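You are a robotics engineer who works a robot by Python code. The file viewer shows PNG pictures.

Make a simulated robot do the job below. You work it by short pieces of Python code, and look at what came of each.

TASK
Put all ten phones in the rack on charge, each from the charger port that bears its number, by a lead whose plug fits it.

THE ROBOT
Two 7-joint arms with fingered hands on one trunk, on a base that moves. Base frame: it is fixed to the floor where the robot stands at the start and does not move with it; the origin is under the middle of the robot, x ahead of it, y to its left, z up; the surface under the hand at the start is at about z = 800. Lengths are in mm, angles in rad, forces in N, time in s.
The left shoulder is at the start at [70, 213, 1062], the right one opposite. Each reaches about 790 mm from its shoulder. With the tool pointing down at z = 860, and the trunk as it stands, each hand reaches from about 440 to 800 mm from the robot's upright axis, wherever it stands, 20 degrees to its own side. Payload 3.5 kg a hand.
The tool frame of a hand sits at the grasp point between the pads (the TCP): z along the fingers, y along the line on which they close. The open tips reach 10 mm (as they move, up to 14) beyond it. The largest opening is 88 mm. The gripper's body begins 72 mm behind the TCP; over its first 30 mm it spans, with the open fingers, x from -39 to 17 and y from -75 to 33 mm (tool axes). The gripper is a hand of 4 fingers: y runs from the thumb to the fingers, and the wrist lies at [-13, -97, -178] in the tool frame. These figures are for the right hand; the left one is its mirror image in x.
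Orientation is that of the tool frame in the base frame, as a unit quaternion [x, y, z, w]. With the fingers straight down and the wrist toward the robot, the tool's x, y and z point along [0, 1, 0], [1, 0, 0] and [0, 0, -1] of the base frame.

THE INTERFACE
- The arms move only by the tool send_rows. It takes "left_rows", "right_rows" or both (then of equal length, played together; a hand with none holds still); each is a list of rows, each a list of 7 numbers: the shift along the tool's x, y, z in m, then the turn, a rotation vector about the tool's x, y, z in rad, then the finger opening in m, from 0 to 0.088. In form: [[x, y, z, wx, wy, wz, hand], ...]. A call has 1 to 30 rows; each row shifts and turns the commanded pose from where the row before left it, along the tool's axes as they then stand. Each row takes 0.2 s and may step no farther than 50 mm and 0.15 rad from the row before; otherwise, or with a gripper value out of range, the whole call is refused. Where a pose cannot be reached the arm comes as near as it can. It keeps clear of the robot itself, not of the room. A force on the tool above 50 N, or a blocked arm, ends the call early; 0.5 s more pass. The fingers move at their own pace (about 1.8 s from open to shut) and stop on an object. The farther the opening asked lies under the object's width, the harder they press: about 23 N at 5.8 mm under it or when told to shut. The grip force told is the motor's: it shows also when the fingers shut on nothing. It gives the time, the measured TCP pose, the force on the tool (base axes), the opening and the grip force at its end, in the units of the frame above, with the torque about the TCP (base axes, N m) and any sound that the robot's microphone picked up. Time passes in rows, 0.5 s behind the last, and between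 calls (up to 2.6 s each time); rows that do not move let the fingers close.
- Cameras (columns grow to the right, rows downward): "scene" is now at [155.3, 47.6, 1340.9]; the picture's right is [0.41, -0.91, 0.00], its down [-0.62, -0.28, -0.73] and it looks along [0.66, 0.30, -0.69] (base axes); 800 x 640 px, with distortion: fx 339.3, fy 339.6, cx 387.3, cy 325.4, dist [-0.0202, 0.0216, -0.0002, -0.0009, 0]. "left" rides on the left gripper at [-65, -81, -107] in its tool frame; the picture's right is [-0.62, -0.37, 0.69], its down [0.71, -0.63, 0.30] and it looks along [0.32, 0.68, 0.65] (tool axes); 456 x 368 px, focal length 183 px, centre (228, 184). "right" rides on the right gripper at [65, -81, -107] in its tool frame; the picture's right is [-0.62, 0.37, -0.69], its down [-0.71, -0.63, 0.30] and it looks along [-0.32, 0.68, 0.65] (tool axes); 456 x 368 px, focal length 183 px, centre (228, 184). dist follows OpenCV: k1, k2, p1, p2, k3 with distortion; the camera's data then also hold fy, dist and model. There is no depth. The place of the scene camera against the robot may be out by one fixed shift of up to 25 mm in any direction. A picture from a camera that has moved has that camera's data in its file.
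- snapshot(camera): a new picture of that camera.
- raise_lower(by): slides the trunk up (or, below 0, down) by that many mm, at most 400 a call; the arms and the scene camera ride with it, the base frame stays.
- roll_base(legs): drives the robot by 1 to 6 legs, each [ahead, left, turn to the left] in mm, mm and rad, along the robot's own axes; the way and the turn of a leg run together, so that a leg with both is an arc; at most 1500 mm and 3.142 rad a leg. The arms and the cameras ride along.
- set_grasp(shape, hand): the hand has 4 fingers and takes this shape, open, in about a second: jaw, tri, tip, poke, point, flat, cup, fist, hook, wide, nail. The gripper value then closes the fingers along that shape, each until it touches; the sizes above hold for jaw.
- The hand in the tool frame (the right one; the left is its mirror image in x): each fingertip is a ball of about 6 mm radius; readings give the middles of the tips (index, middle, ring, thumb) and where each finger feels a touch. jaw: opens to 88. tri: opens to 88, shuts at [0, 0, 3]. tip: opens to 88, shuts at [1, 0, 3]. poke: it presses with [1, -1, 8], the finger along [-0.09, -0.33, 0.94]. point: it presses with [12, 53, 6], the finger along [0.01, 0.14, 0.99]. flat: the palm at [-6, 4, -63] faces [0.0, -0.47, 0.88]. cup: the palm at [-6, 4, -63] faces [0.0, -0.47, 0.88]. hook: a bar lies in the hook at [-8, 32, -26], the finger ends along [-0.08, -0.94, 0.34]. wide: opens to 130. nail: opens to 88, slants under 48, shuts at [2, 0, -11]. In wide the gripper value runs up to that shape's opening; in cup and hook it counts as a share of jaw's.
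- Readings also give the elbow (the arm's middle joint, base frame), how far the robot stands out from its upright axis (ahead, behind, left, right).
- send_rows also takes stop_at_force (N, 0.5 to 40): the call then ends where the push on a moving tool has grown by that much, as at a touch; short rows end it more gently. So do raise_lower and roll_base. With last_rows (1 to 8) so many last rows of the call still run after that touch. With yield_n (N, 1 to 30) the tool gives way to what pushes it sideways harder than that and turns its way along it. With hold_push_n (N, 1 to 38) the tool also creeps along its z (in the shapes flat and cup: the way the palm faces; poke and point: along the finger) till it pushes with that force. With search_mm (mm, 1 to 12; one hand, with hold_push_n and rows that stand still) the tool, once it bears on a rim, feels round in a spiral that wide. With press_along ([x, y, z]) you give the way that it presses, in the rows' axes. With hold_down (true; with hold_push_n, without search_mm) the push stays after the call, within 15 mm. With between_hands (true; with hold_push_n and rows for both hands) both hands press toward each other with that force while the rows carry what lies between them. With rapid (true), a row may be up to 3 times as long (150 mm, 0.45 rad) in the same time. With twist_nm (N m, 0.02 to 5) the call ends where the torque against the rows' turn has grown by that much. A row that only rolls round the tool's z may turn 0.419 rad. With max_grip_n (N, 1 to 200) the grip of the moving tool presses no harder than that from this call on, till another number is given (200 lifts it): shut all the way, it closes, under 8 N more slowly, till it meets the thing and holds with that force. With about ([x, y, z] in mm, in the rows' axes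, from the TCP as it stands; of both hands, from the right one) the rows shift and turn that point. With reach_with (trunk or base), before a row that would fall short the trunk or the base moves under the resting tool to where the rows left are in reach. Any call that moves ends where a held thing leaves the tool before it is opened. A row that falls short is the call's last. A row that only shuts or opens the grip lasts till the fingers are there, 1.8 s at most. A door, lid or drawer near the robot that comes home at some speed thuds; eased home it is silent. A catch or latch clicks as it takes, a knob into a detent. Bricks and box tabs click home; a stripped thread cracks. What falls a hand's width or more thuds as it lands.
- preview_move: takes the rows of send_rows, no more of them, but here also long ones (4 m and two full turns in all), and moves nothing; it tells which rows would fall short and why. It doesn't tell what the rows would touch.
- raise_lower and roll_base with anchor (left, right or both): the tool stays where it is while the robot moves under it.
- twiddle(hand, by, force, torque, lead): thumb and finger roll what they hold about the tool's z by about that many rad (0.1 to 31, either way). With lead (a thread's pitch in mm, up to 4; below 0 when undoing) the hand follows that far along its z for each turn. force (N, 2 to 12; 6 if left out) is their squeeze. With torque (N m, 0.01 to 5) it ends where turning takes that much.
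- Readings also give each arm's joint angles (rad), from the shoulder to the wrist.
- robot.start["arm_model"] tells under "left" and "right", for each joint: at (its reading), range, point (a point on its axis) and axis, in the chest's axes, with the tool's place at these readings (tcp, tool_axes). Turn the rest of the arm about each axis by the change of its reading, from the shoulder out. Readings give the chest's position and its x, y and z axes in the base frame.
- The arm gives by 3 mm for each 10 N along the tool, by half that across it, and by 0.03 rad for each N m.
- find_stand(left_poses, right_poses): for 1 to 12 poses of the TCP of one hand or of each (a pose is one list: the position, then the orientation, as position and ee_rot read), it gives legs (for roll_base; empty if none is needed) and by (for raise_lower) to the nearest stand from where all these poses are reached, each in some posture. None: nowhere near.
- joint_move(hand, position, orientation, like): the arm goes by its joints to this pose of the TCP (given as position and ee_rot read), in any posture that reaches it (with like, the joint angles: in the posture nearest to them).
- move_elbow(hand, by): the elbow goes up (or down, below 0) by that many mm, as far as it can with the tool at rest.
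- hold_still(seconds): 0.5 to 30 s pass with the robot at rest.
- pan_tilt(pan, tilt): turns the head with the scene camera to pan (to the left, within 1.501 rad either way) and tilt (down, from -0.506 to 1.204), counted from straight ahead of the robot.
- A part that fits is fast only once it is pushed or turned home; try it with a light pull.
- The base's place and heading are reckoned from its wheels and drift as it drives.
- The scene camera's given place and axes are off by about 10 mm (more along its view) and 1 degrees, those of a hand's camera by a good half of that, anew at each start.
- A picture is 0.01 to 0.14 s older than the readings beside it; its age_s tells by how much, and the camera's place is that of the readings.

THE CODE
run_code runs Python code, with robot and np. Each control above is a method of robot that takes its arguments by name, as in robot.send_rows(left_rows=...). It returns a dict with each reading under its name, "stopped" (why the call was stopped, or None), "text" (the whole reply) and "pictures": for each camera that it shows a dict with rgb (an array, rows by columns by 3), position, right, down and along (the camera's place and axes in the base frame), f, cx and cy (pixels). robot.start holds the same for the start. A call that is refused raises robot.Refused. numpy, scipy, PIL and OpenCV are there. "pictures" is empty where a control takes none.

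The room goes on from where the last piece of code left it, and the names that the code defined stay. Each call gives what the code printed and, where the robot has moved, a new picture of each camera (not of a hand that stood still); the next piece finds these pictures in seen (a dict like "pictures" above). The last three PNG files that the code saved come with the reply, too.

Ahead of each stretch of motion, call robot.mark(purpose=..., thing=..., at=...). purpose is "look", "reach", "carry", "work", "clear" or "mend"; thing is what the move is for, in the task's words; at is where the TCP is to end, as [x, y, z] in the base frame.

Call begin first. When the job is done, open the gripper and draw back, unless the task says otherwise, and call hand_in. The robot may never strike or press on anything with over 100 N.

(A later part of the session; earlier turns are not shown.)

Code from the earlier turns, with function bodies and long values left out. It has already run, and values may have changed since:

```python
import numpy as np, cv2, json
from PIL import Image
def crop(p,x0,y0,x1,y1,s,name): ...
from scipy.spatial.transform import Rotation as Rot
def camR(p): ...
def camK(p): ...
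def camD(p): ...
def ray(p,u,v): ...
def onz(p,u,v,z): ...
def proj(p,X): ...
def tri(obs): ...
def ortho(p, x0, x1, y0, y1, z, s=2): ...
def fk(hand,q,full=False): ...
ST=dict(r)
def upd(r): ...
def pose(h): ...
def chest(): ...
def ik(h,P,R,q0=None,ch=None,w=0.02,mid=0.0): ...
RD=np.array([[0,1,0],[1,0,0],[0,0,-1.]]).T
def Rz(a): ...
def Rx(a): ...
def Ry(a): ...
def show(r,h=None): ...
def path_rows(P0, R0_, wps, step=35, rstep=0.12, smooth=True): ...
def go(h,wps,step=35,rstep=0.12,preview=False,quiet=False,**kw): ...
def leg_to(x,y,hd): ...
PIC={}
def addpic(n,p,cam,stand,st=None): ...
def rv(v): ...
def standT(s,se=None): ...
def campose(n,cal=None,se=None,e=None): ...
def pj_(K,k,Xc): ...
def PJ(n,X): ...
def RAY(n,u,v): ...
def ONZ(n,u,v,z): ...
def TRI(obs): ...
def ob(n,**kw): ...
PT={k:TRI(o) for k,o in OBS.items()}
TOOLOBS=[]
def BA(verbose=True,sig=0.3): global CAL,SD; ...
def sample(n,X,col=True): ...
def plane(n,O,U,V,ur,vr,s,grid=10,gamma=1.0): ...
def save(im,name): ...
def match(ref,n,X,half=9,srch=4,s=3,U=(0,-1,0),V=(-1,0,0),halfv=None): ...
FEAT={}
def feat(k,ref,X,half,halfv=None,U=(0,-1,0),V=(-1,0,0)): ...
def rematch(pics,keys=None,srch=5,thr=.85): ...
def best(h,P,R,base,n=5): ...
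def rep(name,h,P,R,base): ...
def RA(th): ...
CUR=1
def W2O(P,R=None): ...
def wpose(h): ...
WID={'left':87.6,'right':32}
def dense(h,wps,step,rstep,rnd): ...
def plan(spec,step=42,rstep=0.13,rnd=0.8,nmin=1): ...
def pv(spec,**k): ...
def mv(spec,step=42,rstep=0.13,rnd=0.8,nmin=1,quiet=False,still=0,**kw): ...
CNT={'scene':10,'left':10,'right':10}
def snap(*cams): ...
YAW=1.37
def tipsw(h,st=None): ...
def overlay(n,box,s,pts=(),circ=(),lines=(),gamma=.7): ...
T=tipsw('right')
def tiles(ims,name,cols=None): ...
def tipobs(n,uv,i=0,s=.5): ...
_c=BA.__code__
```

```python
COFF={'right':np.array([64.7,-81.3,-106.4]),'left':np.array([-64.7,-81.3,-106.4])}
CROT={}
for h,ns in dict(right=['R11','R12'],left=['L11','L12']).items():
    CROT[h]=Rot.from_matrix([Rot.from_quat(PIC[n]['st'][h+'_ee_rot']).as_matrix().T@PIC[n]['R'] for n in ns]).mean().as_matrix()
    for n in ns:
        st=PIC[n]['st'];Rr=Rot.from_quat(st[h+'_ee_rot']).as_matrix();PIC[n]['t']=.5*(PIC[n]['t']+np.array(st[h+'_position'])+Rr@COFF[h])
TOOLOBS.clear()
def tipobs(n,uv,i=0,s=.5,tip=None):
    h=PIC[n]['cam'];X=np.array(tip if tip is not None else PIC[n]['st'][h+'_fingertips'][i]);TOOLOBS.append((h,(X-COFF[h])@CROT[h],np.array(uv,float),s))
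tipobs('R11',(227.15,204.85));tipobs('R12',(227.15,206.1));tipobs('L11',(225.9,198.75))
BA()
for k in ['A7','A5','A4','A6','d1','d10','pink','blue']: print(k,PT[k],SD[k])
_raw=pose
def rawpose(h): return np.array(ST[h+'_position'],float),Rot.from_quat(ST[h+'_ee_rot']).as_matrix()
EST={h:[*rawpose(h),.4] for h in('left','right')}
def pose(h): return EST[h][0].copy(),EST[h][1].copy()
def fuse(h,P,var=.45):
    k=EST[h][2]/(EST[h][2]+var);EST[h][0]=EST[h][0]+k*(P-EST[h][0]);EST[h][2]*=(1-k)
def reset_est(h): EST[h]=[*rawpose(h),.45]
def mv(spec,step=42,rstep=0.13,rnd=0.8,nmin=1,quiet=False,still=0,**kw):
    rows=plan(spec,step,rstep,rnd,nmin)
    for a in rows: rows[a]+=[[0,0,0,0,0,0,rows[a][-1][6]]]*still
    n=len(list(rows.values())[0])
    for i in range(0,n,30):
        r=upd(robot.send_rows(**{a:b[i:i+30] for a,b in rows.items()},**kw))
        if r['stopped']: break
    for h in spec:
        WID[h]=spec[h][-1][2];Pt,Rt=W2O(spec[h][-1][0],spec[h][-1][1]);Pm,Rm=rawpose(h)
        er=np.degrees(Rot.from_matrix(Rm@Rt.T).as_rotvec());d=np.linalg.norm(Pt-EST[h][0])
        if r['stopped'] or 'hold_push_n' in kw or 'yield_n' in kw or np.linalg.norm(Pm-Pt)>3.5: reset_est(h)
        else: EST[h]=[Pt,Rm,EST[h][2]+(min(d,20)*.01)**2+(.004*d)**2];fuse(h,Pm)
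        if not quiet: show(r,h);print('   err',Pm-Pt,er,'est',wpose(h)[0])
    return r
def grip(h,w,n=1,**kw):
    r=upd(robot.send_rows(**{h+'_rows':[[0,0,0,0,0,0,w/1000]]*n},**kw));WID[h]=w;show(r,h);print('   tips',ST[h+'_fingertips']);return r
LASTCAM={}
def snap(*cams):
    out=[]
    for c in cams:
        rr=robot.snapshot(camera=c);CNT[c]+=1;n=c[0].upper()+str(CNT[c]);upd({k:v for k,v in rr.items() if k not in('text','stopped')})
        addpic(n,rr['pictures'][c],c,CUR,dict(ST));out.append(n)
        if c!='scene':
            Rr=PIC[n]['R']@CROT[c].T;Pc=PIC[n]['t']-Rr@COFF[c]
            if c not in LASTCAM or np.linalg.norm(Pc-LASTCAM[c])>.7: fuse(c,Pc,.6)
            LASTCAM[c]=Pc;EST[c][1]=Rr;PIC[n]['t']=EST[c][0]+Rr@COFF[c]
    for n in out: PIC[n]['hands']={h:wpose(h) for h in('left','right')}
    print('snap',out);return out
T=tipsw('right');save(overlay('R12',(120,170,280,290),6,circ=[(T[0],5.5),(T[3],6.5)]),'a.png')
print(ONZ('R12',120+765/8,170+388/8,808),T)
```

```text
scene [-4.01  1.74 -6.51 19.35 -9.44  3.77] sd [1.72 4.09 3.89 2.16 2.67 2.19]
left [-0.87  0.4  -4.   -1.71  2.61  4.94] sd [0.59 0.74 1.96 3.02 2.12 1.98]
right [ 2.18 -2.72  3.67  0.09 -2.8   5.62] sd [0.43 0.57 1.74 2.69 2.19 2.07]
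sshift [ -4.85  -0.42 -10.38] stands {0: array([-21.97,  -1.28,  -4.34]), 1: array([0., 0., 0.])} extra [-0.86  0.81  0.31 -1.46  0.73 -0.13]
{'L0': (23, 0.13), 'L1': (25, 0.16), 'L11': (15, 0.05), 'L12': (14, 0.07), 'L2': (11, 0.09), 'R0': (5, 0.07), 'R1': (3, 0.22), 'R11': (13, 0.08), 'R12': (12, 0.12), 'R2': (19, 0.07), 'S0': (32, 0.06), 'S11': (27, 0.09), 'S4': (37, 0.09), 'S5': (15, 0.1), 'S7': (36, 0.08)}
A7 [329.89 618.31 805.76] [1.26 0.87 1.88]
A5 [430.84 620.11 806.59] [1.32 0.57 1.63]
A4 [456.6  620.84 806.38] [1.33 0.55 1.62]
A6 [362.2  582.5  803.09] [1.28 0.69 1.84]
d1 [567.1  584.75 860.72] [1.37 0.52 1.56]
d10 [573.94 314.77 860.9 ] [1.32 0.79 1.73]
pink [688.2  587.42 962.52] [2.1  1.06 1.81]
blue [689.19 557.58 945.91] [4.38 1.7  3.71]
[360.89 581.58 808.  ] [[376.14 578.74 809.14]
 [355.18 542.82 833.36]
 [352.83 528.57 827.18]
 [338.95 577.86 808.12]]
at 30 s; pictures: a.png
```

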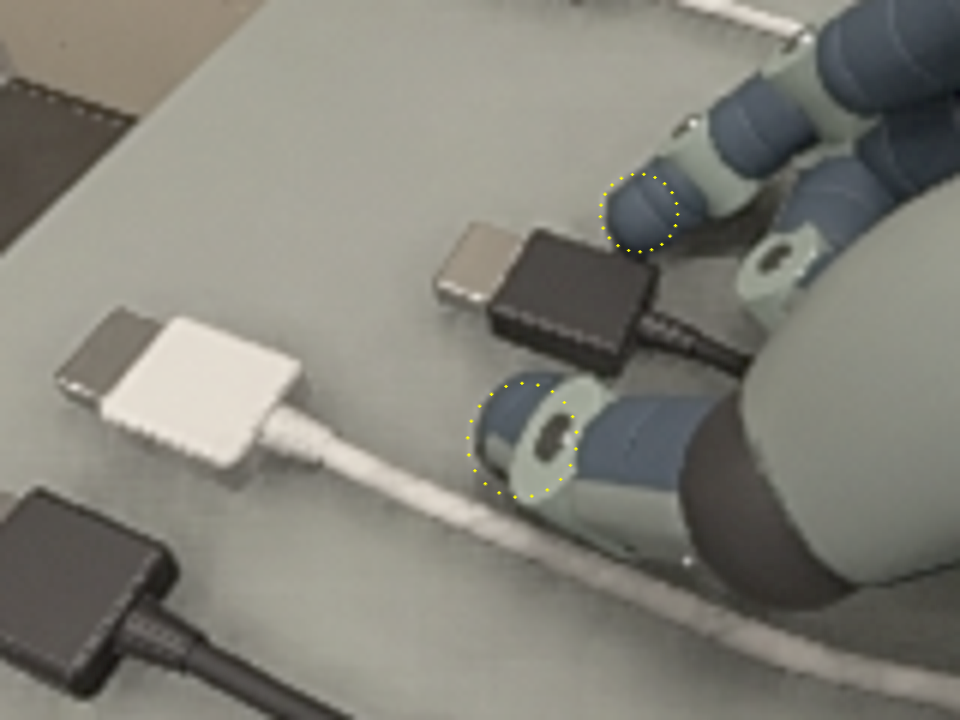

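```python
P,R=wpose('right')
r=mv({'right':[(P+[3,-0.5,0],R,17)]},nmin=2)
r=grip('right',0,max_grip_n=15);print([l for l in r['text'].split('\n') if 'touch' in l])
n1=snap('right')
robot.mark(purpose="carry",thing="black lead",at=[450,520,1220])
P,R=wpose('right')
r=mv({'right':[(P+[0,0,25],R,0)]},step=10);print(ST['right_fingertips'])
n2=snap('right','left','scene')
tiles([overlay(n,(170,170,280,280),6) for n in(n1[0],n2[0])],'a.png')
```

```text
right [360.3, 574.7, 810.2] [0.642, 0.658, 0.274, -0.282] F [-0.1, -0.2, 0.2] T [0.03, 0.02, 0.0] w 19.7 g 7.0 q [1.405, -0.148, 0.588, 1.744, -0.342, 0.963, -0.201] elb [335.7, 253.2, 1143.9]
t 30.9 stopped None ['right_touch: [[1.1, 8.3, 1.9], -, -, [-0.4, -7.9, 2.6]]', "right joints allow a turn about the tool's z of: [2.443, -0.698]"]
   err [ 0.  -0.8 -0.3] [0.36 0.15 0.06] est [360.3  575.12 810.36]
right [360.1, 574.8, 810.5] [0.641, 0.658, 0.275, -0.282] F [0.8, -1.0, 1.2] T [-0.01, 0.01, 0.02] w 16.6 g 9.6 q [1.405, -0.148, 0.588, 1.745, -0.344, 0.963, -0.201] elb [335.7, 253.2, 1143.9]
t 31.6 stopped None ['left_mean force: [0.39, -0.11, -0.27]', 'right_mean force: [-0.06, -0.04, 0.37]', 'right_touch: [[0.1, 7.7, 2.8], -, -, [0.5, -8.1, 2.7]]', "right joints allow a turn about the tool's z of: [2.443, -0.698]"]
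   tips [[-0.1, 13.1, 2.0], [-7.2, -1.9, -49.3], [-20.8, -5.0, -53.6], [0.5, -11.9, 2.1]]
['right_touch: [[0.1, 7.7, 2.8], -, -, [0.5, -8.1, 2.7]]']
snap ['R13']
right [359.9, 574.9, 834.0] [0.641, 0.658, 0.275, -0.282] F [0.6, 0.5, -0.3] T [-0.02, 0.03, 0.02] w 0.1 g 7.3 q [1.463, -0.113, 0.651, 1.831, -0.276, 0.986, -0.185] elb [341.8, 243.5, 1159.1]
t 33.6 stopped stopped in row 3 (right hand): the held thing left the tool; the commanded pose is now the measured one ["right joints allow a turn about the tool's z of: [2.793, -1.047]", 'stopped in row 3 (right hand): the held thing left the tool; the commanded pose is now the measured one']
   err [-0.58 -0.28 -1.34] [0.06 0.01 0.14] est [359.9 574.9 834. ]
[[0.6, 5.3, 3.7], [-7.3, -3.4, -38.6], [-21.0, -6.7, -45.8], [-0.4, -4.7, 3.4]]
snap ['R14', 'L13', 'S12']
at 34 s; pictures: scene, right, a.png
```

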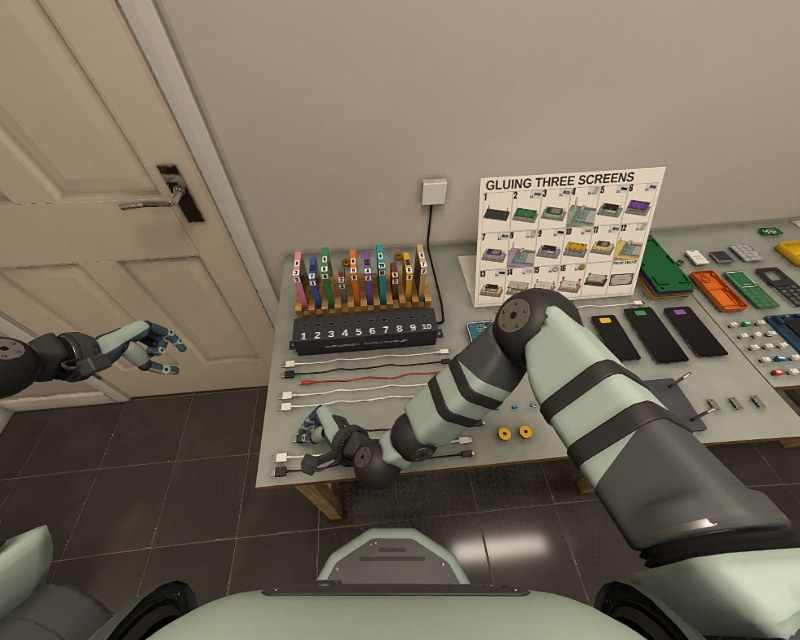

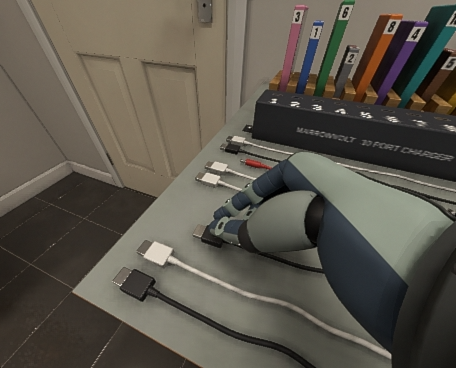

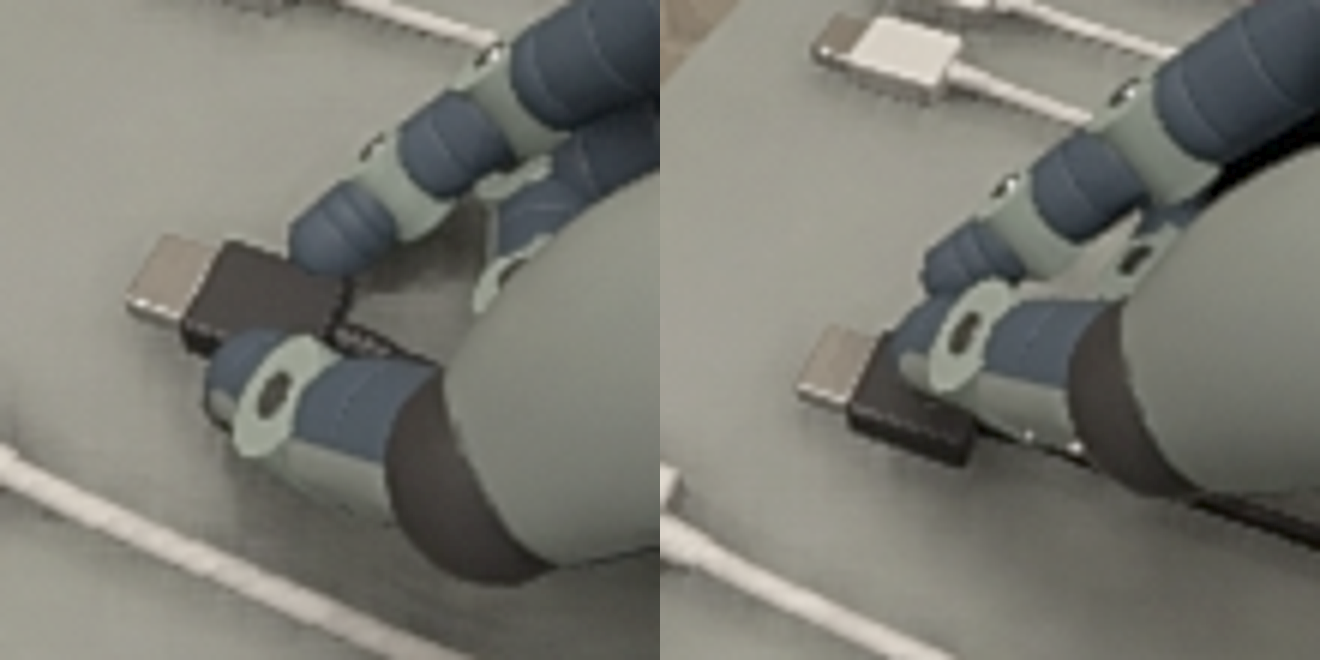

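```python
robot.mark(purpose="mend",thing="charger plug of a black lead",at=[361,575,810])
r=upd(robot.set_grasp(shape='nail',hand='right'));print(r['right_width'],r['right_fingertips'])
r=grip('right',26)
n1=snap('right','left')
T=tipsw('right')
save(overlay(n1[0],(170,150,320,290),8,circ=[(T[0],5.5),(T[3],5.5)]),'a.png')
save(overlay(n1[1],(390,190,456,290),10,circ=[(T[0],5.5),(T[3],5.5)]),'b.png')
```

```text
79.2 [[-0.4, 45.8, 3.4], [-6.6, -2.7, -40.4], [-21.5, -6.1, -47.3], [0.6, -45.8, 3.2]]
right [359.9, 574.9, 834.0] [0.641, 0.658, 0.275, -0.282] F [-0.5, 0.1, 0.1] T [0.03, 0.03, -0.01] w 26.9 g 0.1 q [1.463, -0.113, 0.651, 1.831, -0.276, 0.986, -0.185] elb [341.8, 243.5, 1159.1]
t 37.2 stopped None ['left_mean force: [-0.09, 0.02, -0.02]', 'right_mean force: [0.02, 0.03, 0.02]', "right joints allow a turn about the tool's z of: [2.793, -1.047]"]
   tips [[1.9, 19.3, -11.7], [-6.6, -2.7, -40.4], [-21.5, -6.1, -47.3], [0.8, -20.0, -12.3]]
snap ['R15', 'L14']
at 37 s; pictures: scene, right, a.png, b.png
```

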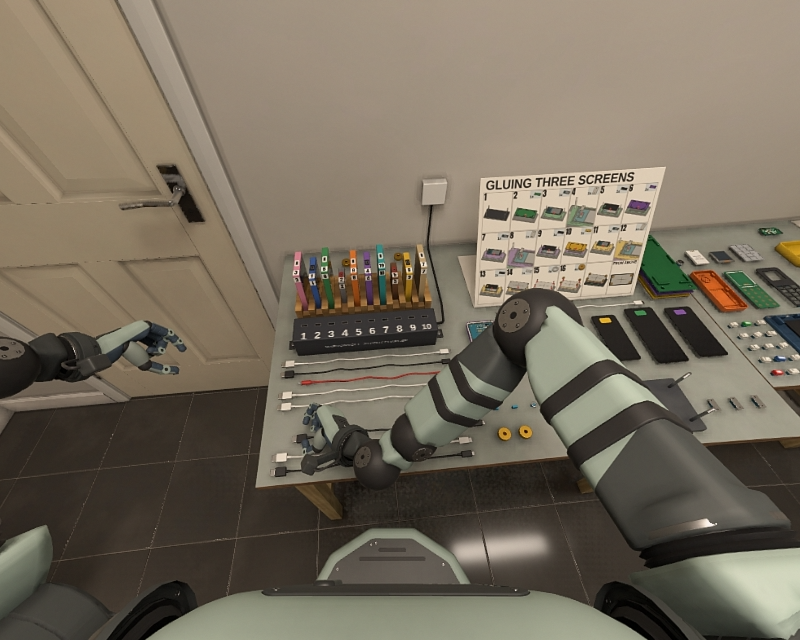

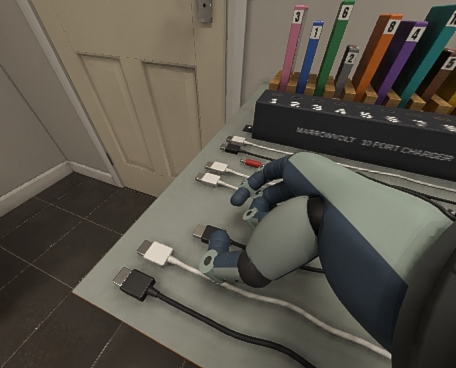

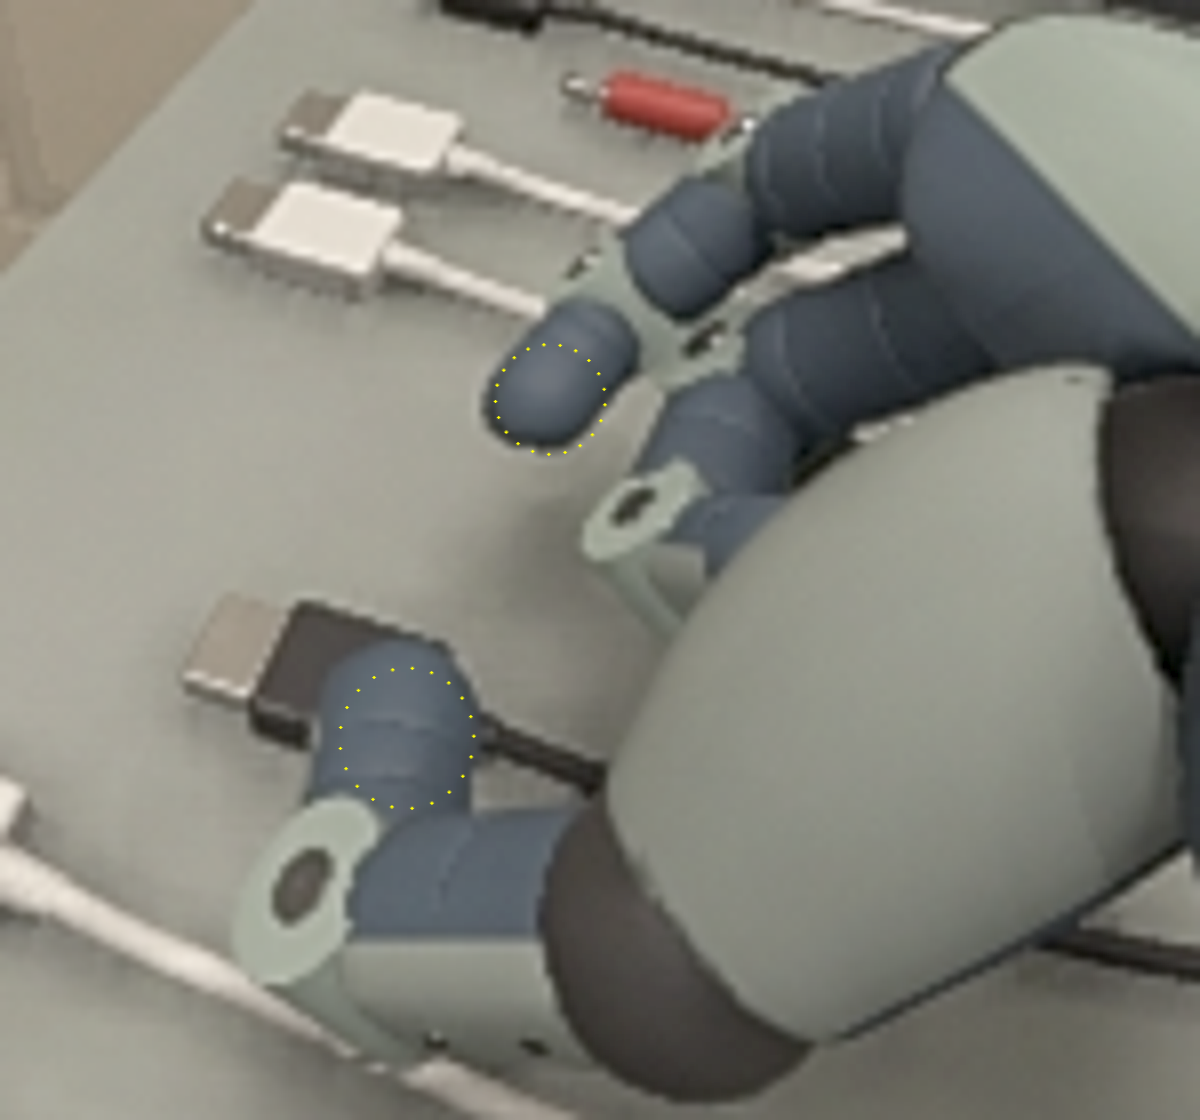

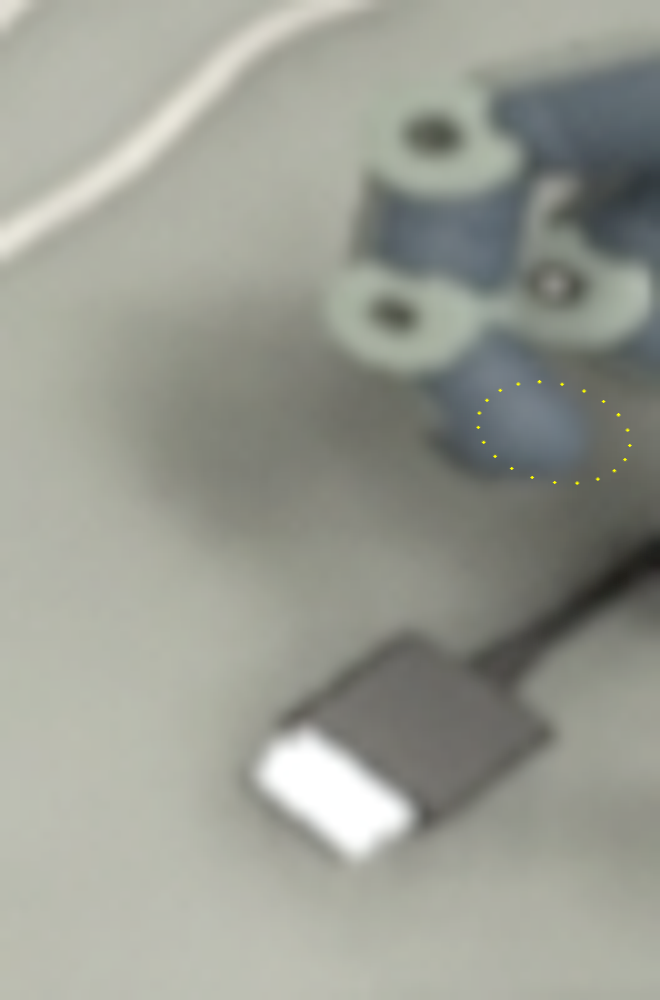

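```python
BALLN={'right':np.array([1.3,0,-12.]),'left':np.array([-1.3,0,-12.])}
RV=Rz(YAW)@RD
print(PT['B6'])
G=np.array([PT['B6'][0],226,807.]);Pp=G-RV@BALLN['right']
spec={'right':[((365,480,880),Rz(YAW)@Rx(35)@RD,24),((365,280,870),Rz(YAW)@Rx(5)@RD,22),(Pp+[0,0,40],RV,21)]}
pv(spec)
robot.mark(purpose="reach",thing="phone plug of a black lead",at=list(Pp))
r=mv(spec);names=snap('right','scene')
rematch(names,srch=4,thr=.85);BA(False)
save(plane(names[0],(0,0,806),(0,1,0),(1,0,0),(290,180),(410,300),9,grid=10,gamma=.7),'a.png')
print(ST['right_fingertips'])
```

```text
[369.68 233.25 802.25]
10 rows: ['every row is in reach']
right [367.4, 224.2, 835.3] [0.698, 0.716, 0.001, 0.001] F [0.4, 0.0, -1.0] T [0.01, 0.01, 0.0] w 21.3 g 0.0 q [1.876, 0.485, 0.361, 2.292, 0.253, 0.981, -0.431] elb [306.3, 69.1, 1268.2]
t 40.3 stopped None ["right joints allow a turn about the tool's z of: [0.0, 0.0]"]
   err [-2.31 -0.5   0.3 ] [ 0.   -0.16  0.09] est [367.78 224.28 835.25]
snap ['R16', 'S13']
[[1.7, 17.0, -10.3], [-6.6, -2.7, -40.4], [-21.5, -6.1, -47.3], [0.8, -16.9, -11.9]]
at 40 s; pictures: scene, right, a.png
```

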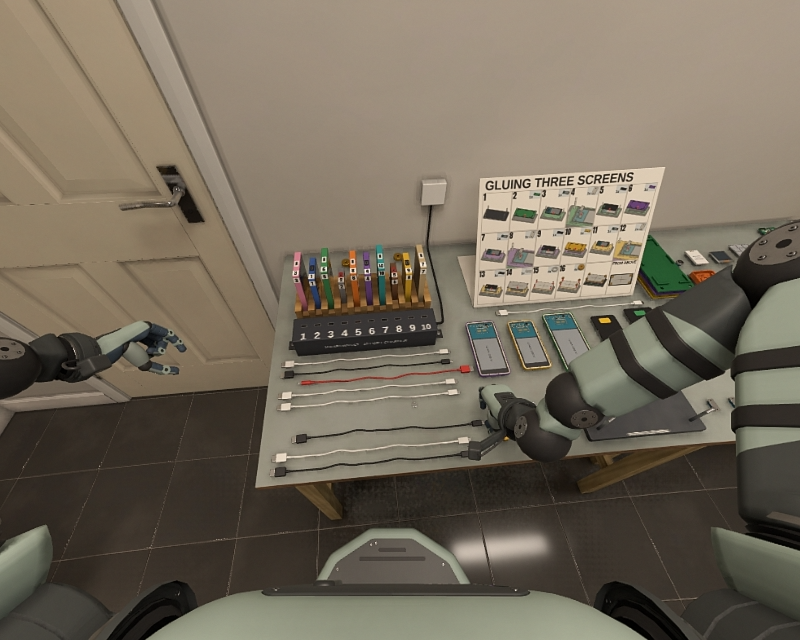

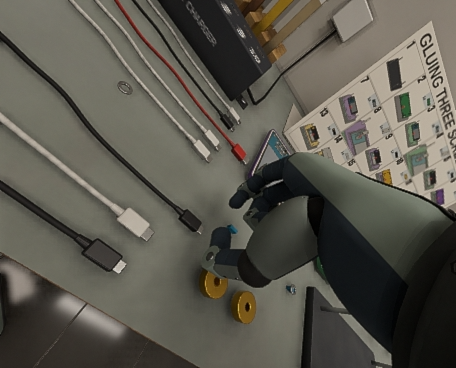

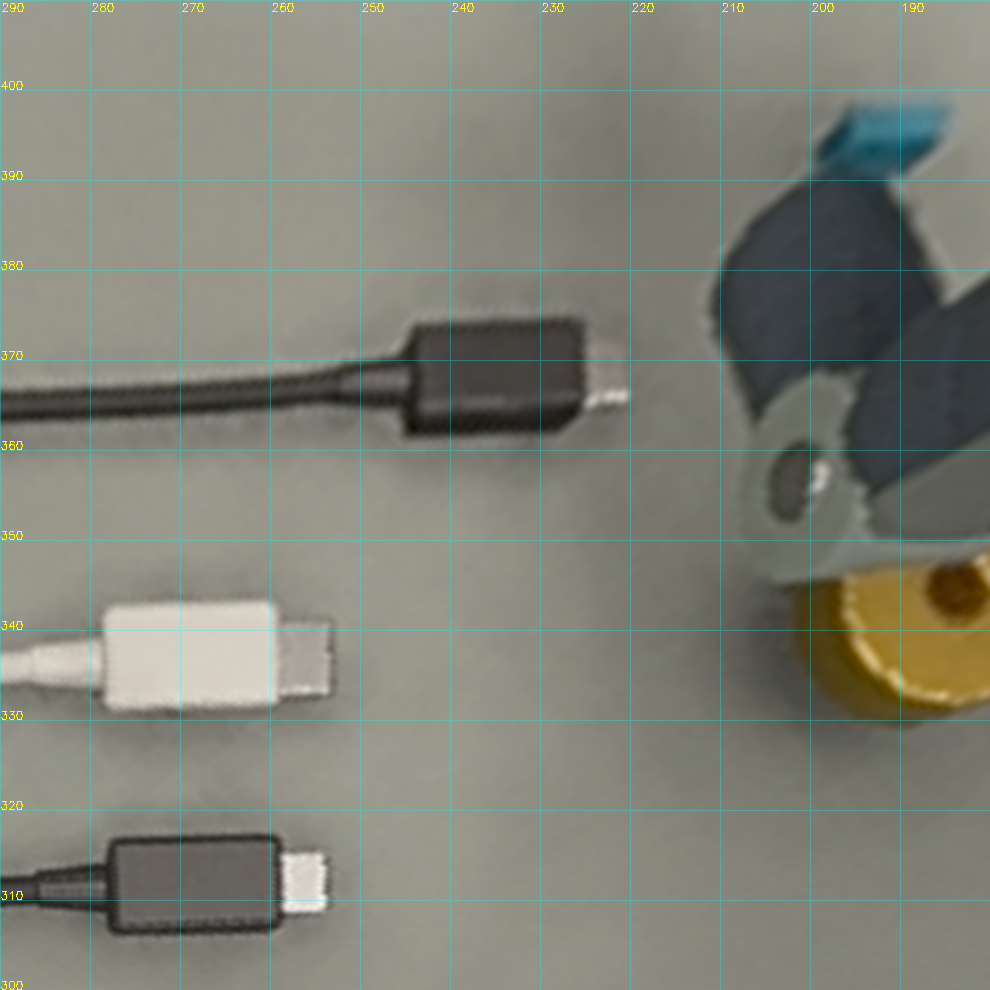

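```python
G=np.array([369.3,228.3,807.5]);Pp=G-RV@BALLN['right']
r=mv({'right':[(Pp+[0,0,4],RV,21)]},step=15)
def touches(r): print([l for l in r['text'].split('\n') if 'touch' in l])
r=upd(robot.send_rows(right_rows=[[0,0,0,0,0,0,.021]]*6,hold_push_n=3));reset_est('right');show(r,'right');print(tipsw('right'))
n0=snap('right')
r=grip('right',0,n=5,hold_push_n=3,max_grip_n=5);reset_est('right')
n1=snap('right')
tiles([overlay(n,(180,170,290,280),6) for n in(n0[0],n1[0])],'a.png')
```

```text
right [369.1, 226.1, 800.7] [0.698, 0.716, -0.002, 0.0] F [-0.2, 1.0, -1.1] T [-0.04, -0.01, 0.0] w 21.3 g 0.0 q [1.756, 0.45, 0.346, 2.189, 0.138, 0.998, -0.508] elb [310.3, 75.3, 1236.2]
t 41.4 stopped None ["right joints allow a turn about the tool's z of: [0.0, -3.316]"]
   err [-0.23 -0.9   1.2 ] [-0.16  0.16  0.09] est [369.24 226.65 799.97]
right [371.0, 226.9, 795.2] [0.699, 0.715, 0.0, 0.001] F [0.3, 0.4, 1.6] T [0.02, -0.04, 0.02] w 21.8 g 0.0 q [1.74, 0.443, 0.34, 2.173, 0.115, 1.002, -0.52] elb [314.4, 73.5, 1235.6]
t 43.0 stopped None ['left_mean force: [-0.03, -0.38, 0.15]', 'right_mean force: [-0.19, 0.01, 0.71]', 'right_touch: [[3.7, 12.9, -3.6], -, -, -]', "right joints allow a turn about the tool's z of: [0.0, -3.316]"]
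[[386.82 229.97 805.62]
 [368.39 220.3  835.61]
 [365.32 205.33 842.52]
 [354.07 227.33 807.08]]
snap ['R17']
right [370.6, 226.4, 795.2] [0.699, 0.715, 0.0, 0.0] F [1.0, -0.2, 3.9] T [0.03, -0.04, -0.02] w 8.4 g 5.0 q [1.737, 0.442, 0.337, 2.171, 0.108, 1.002, -0.522] elb [312.9, 79.3, 1232.8]
t 46.1 stopped None ['left_mean force: [0.24, -0.14, 0.0]', 'right_mean force: [0.07, -1.17, 3.17]', 'right_touch: [[4.2, 6.7, -7.2], -, -, [2.2, -7.2, -10.8]]', "right joints allow a turn about the tool's z of: [0.0, -3.316]"]
   tips [[2.3, 7.5, -10.8], [-7.0, -1.9, -48.7], [-20.9, -3.3, -53.5], [1.0, -12.5, -12.3]]
snap ['R18']
at 46 s; pictures: scene, right, a.png
```

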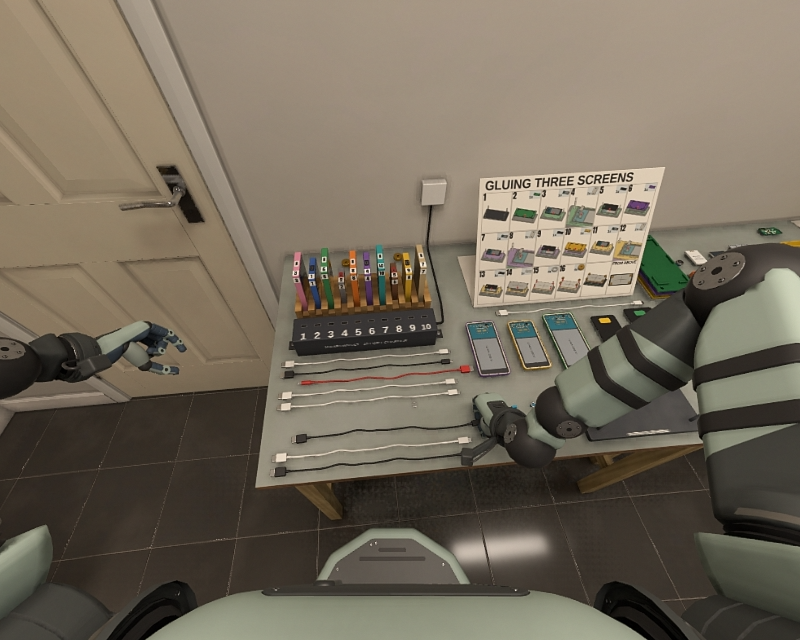

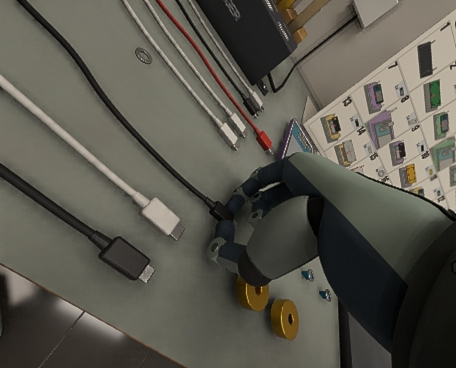

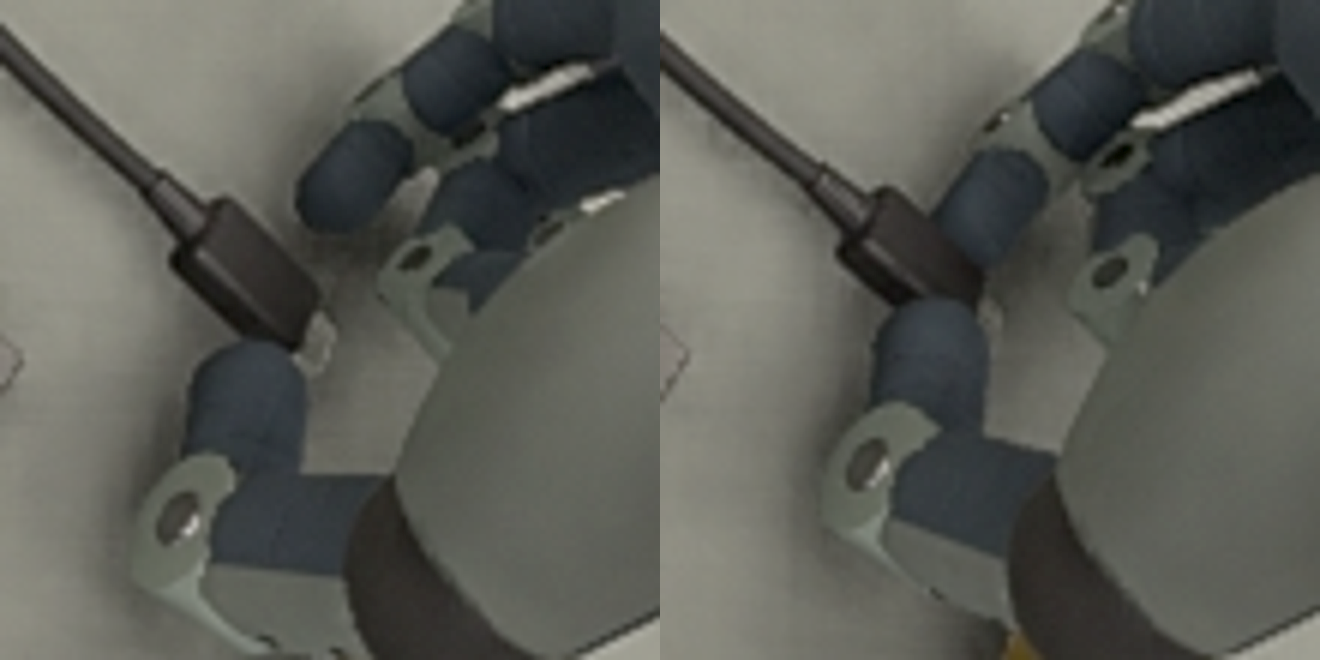

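```python
robot.mark(purpose="carry",thing="black lead",at=[440,470,1215])
P,R=wpose('right')
r=mv({'right':[(P+[0,0,40],R,0)]},step=8);print(ST['right_fingertips'])
n2=snap('right')
save(overlay(n2[0],(140,140,290,280),7),'a.png')
```

```text
right [370.7, 225.7, 834.3] [0.699, 0.715, 0.0, -0.001] F [-0.2, 0.4, -0.3] T [0.01, -0.01, 0.01] w 7.7 g 5.4 q [1.871, 0.469, 0.375, 2.281, 0.279, 0.974, -0.398] elb [305.8, 69.6, 1266.7]
t 47.6 stopped None ['right_touch: [[1.6, 4.3, -9.8], -, -, [2.3, -6.7, -11.3]]', "right joints allow a turn about the tool's z of: [0.0, 0.0]"]
   err [ 0.38 -1.62 -0.53] [ 0.07  0.18 -0.19] est [370.48 226.65 834.61]
[[2.3, 7.5, -10.8], [-7.0, -1.9, -48.7], [-20.9, -3.3, -53.5], [1.0, -12.5, -12.3]]
snap ['R19']
at 48 s; pictures: scene, right, a.png
```

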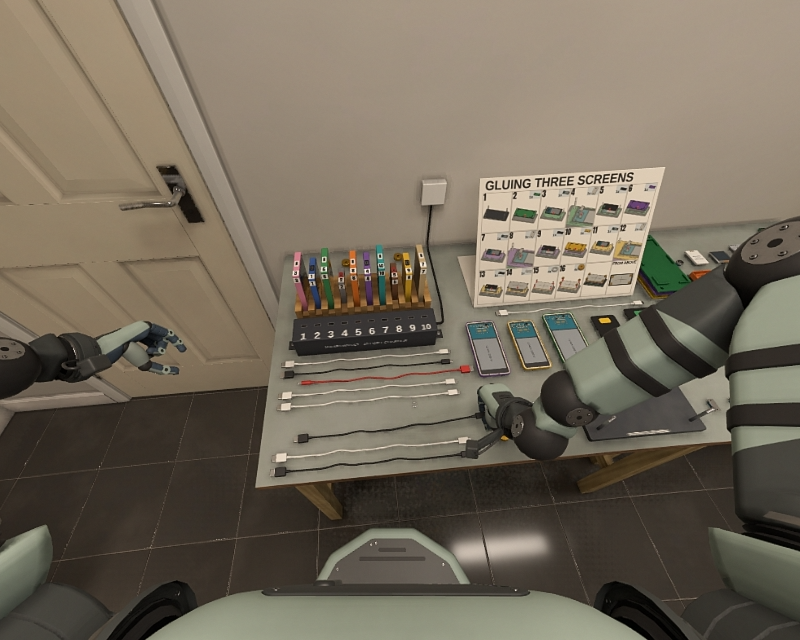

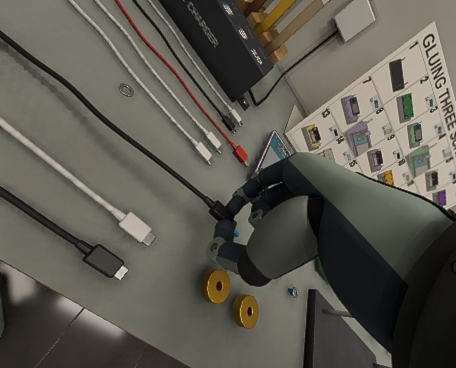

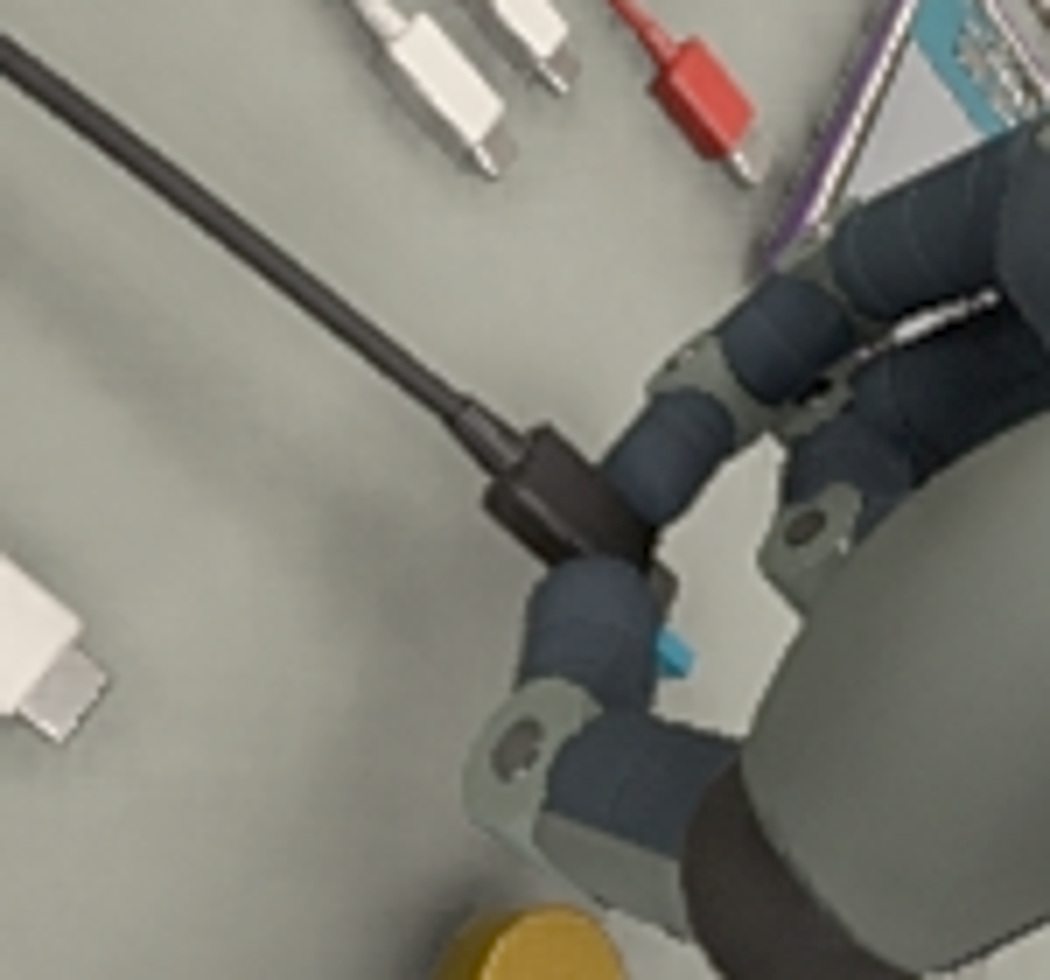

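```python
RH=Rz(45)@Rx(35)@RD;RC=Rz(-45)@Rx(-25)@RD
spec={'right':[((385,280,980),Rz(10)@Rx(10)@RD,0),((420,380,1110),Rz(30)@Rx(25)@RD,0),((470,440,1210),RH,0)],'left':[((480,600,920),RC,34)]}
pv(spec)
r=mv(spec,step=32);names=snap('scene','left','right')
```

```text
12 rows: ['every row is in reach']
right [471.3, 439.4, 1209.8] [0.367, 0.881, 0.114, -0.277] F [0.2, -0.3, -0.9] T [-0.03, -0.01, 0.0] w 7.6 g 5.2 q [2.37, 0.398, 0.904, 1.595, 0.089, -0.738, -0.323] elb [254.2, 105.1, 1401.4]
t 51.3 stopped None ['right_touch: [[2.2, 4.1, -10.9], -, -, [2.1, -7.4, -11.0]]', "left joints allow a turn about the tool's z of: [0.873, -1.222]", "right joints allow a turn about the tool's z of: [1.571, -1.047]"]
   err [ 1.3 -0.6 -0.2] [-0.21 -0.01 -0.19] est [ 471.15  439.47 1209.82]
left [479.5, 598.9, 919.0] [0.902, 0.374, -0.199, 0.082] F [0.2, -0.6, 0.1] T [-0.01, 0.03, -0.01] w 34.5 g 0.0 q [1.988, 0.154, -0.483, 1.642, -1.166, -0.15, -0.572] elb [359.5, 676.7, 1308.9]
t 51.3 stopped None ['right_touch: [[2.2, 4.1, -10.9], -, -, [2.1, -7.4, -11.0]]', "left joints allow a turn about the tool's z of: [0.873, -1.222]", "right joints allow a turn about the tool's z of: [1.571, -1.047]"]
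   err [-0.5 -1.1 -1. ] [ 0.14 -0.06  0.03] est [479.68 599.31 919.37]
snap ['S14', 'L15', 'R20']
at 52 s; pictures: scene, right, left
```

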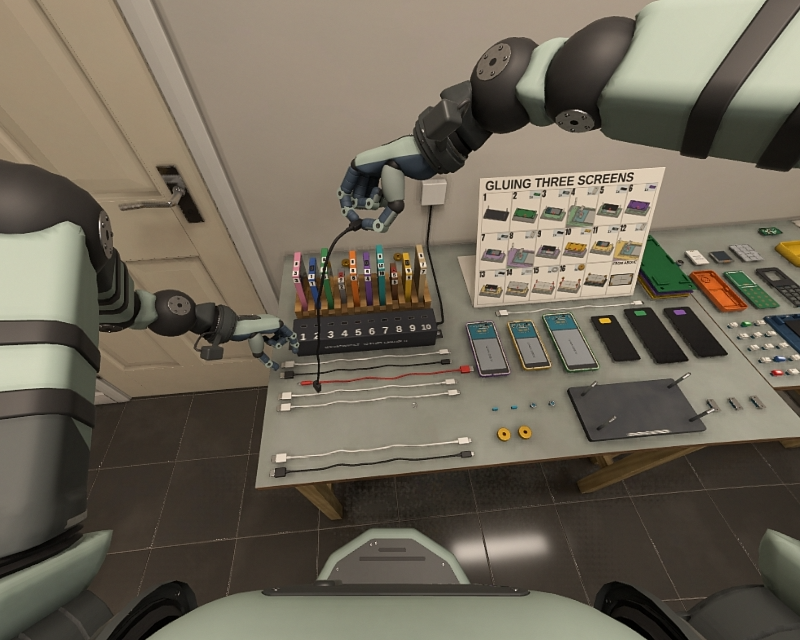

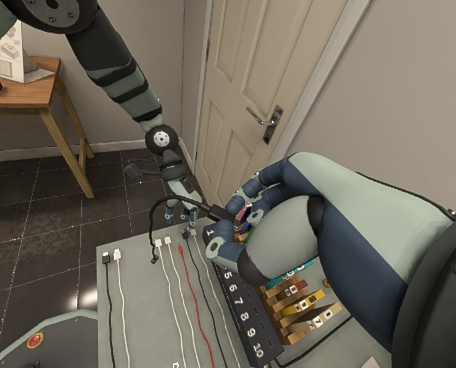

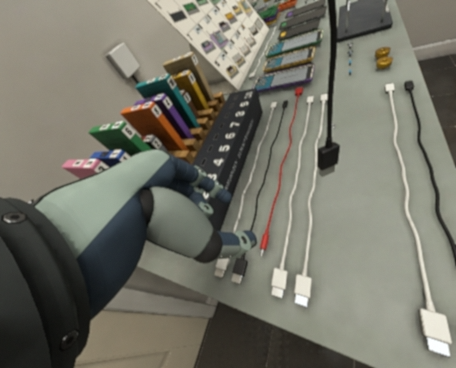

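```python
names2=snap('scene','left','right');print([PIC[n]['st']['t'] for n in names+names2])
rematch(names,keys=[k for k in FEAT if k not in('A6','B6')],srch=4,thr=.88);BA(False)
ims=[]
for ns in(names,names2):
    ims+=[overlay(ns[0],(302,368,332,398),14,gamma=.6),overlay(ns[1],(305,130,355,180),8.4,gamma=.6),overlay(ns[2],(140,243,170,273),14,gamma=.6)]
tiles(ims,'a.png',3)
```

```text
snap ['S15', 'L16', 'R21']
[51.3, 51.3, 51.3, 51.3, 51.3, 51.3]
at 56 s; pictures: a.png
```

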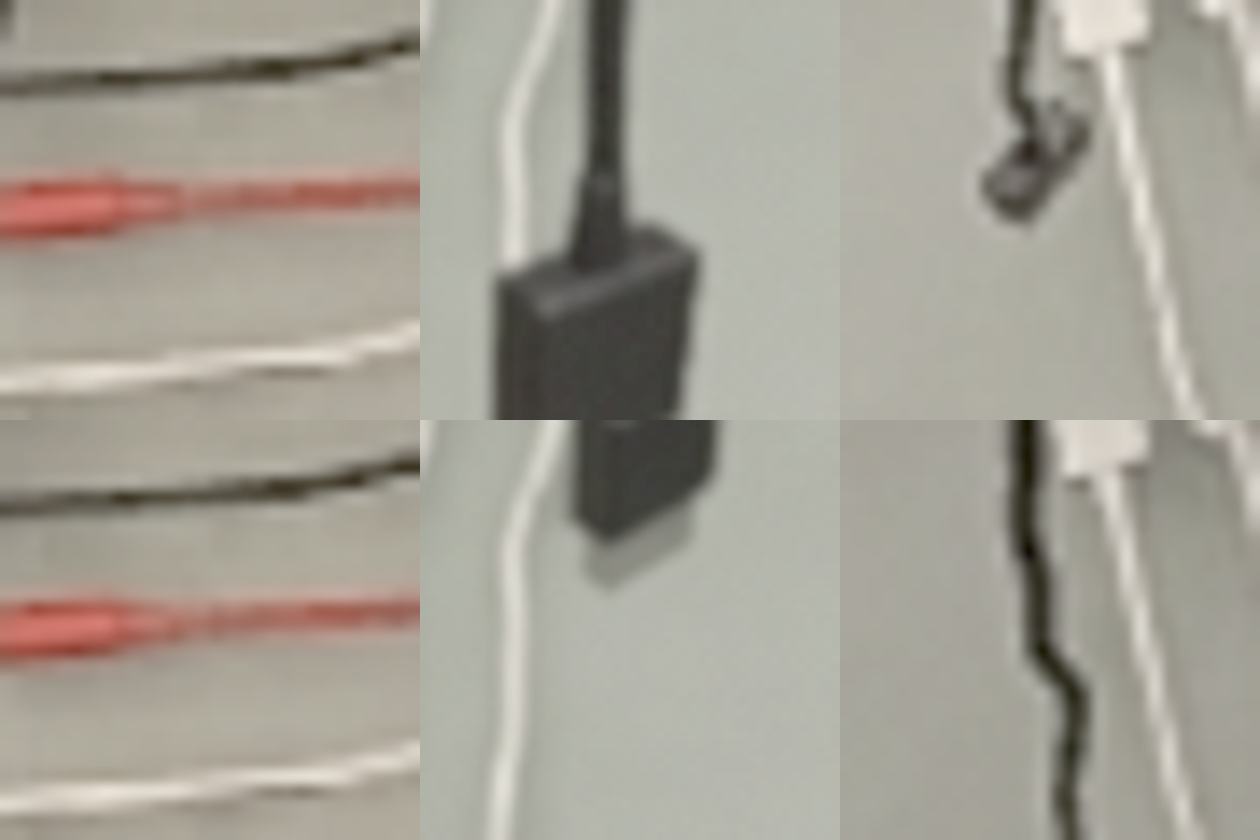

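```python
ims=[];ts=[]
for i in range(10):
    rr=robot.snapshot(camera='left');ims.append(rr['pictures']['left']['rgb'][40:260,270:420]);ts.append(rr.get('t'))
print(ts,rr['text'],rr.keys())
tiles([cv2.resize(i,None,fx=2,fy=2) for i in ims],'a.png',5)
```

```text
[None, None, None, None, None, None, None, None, None, None] taken dict_keys(['stopped', 'text', 'taken', 'pictures'])
at 57 s; pictures: a.png
```

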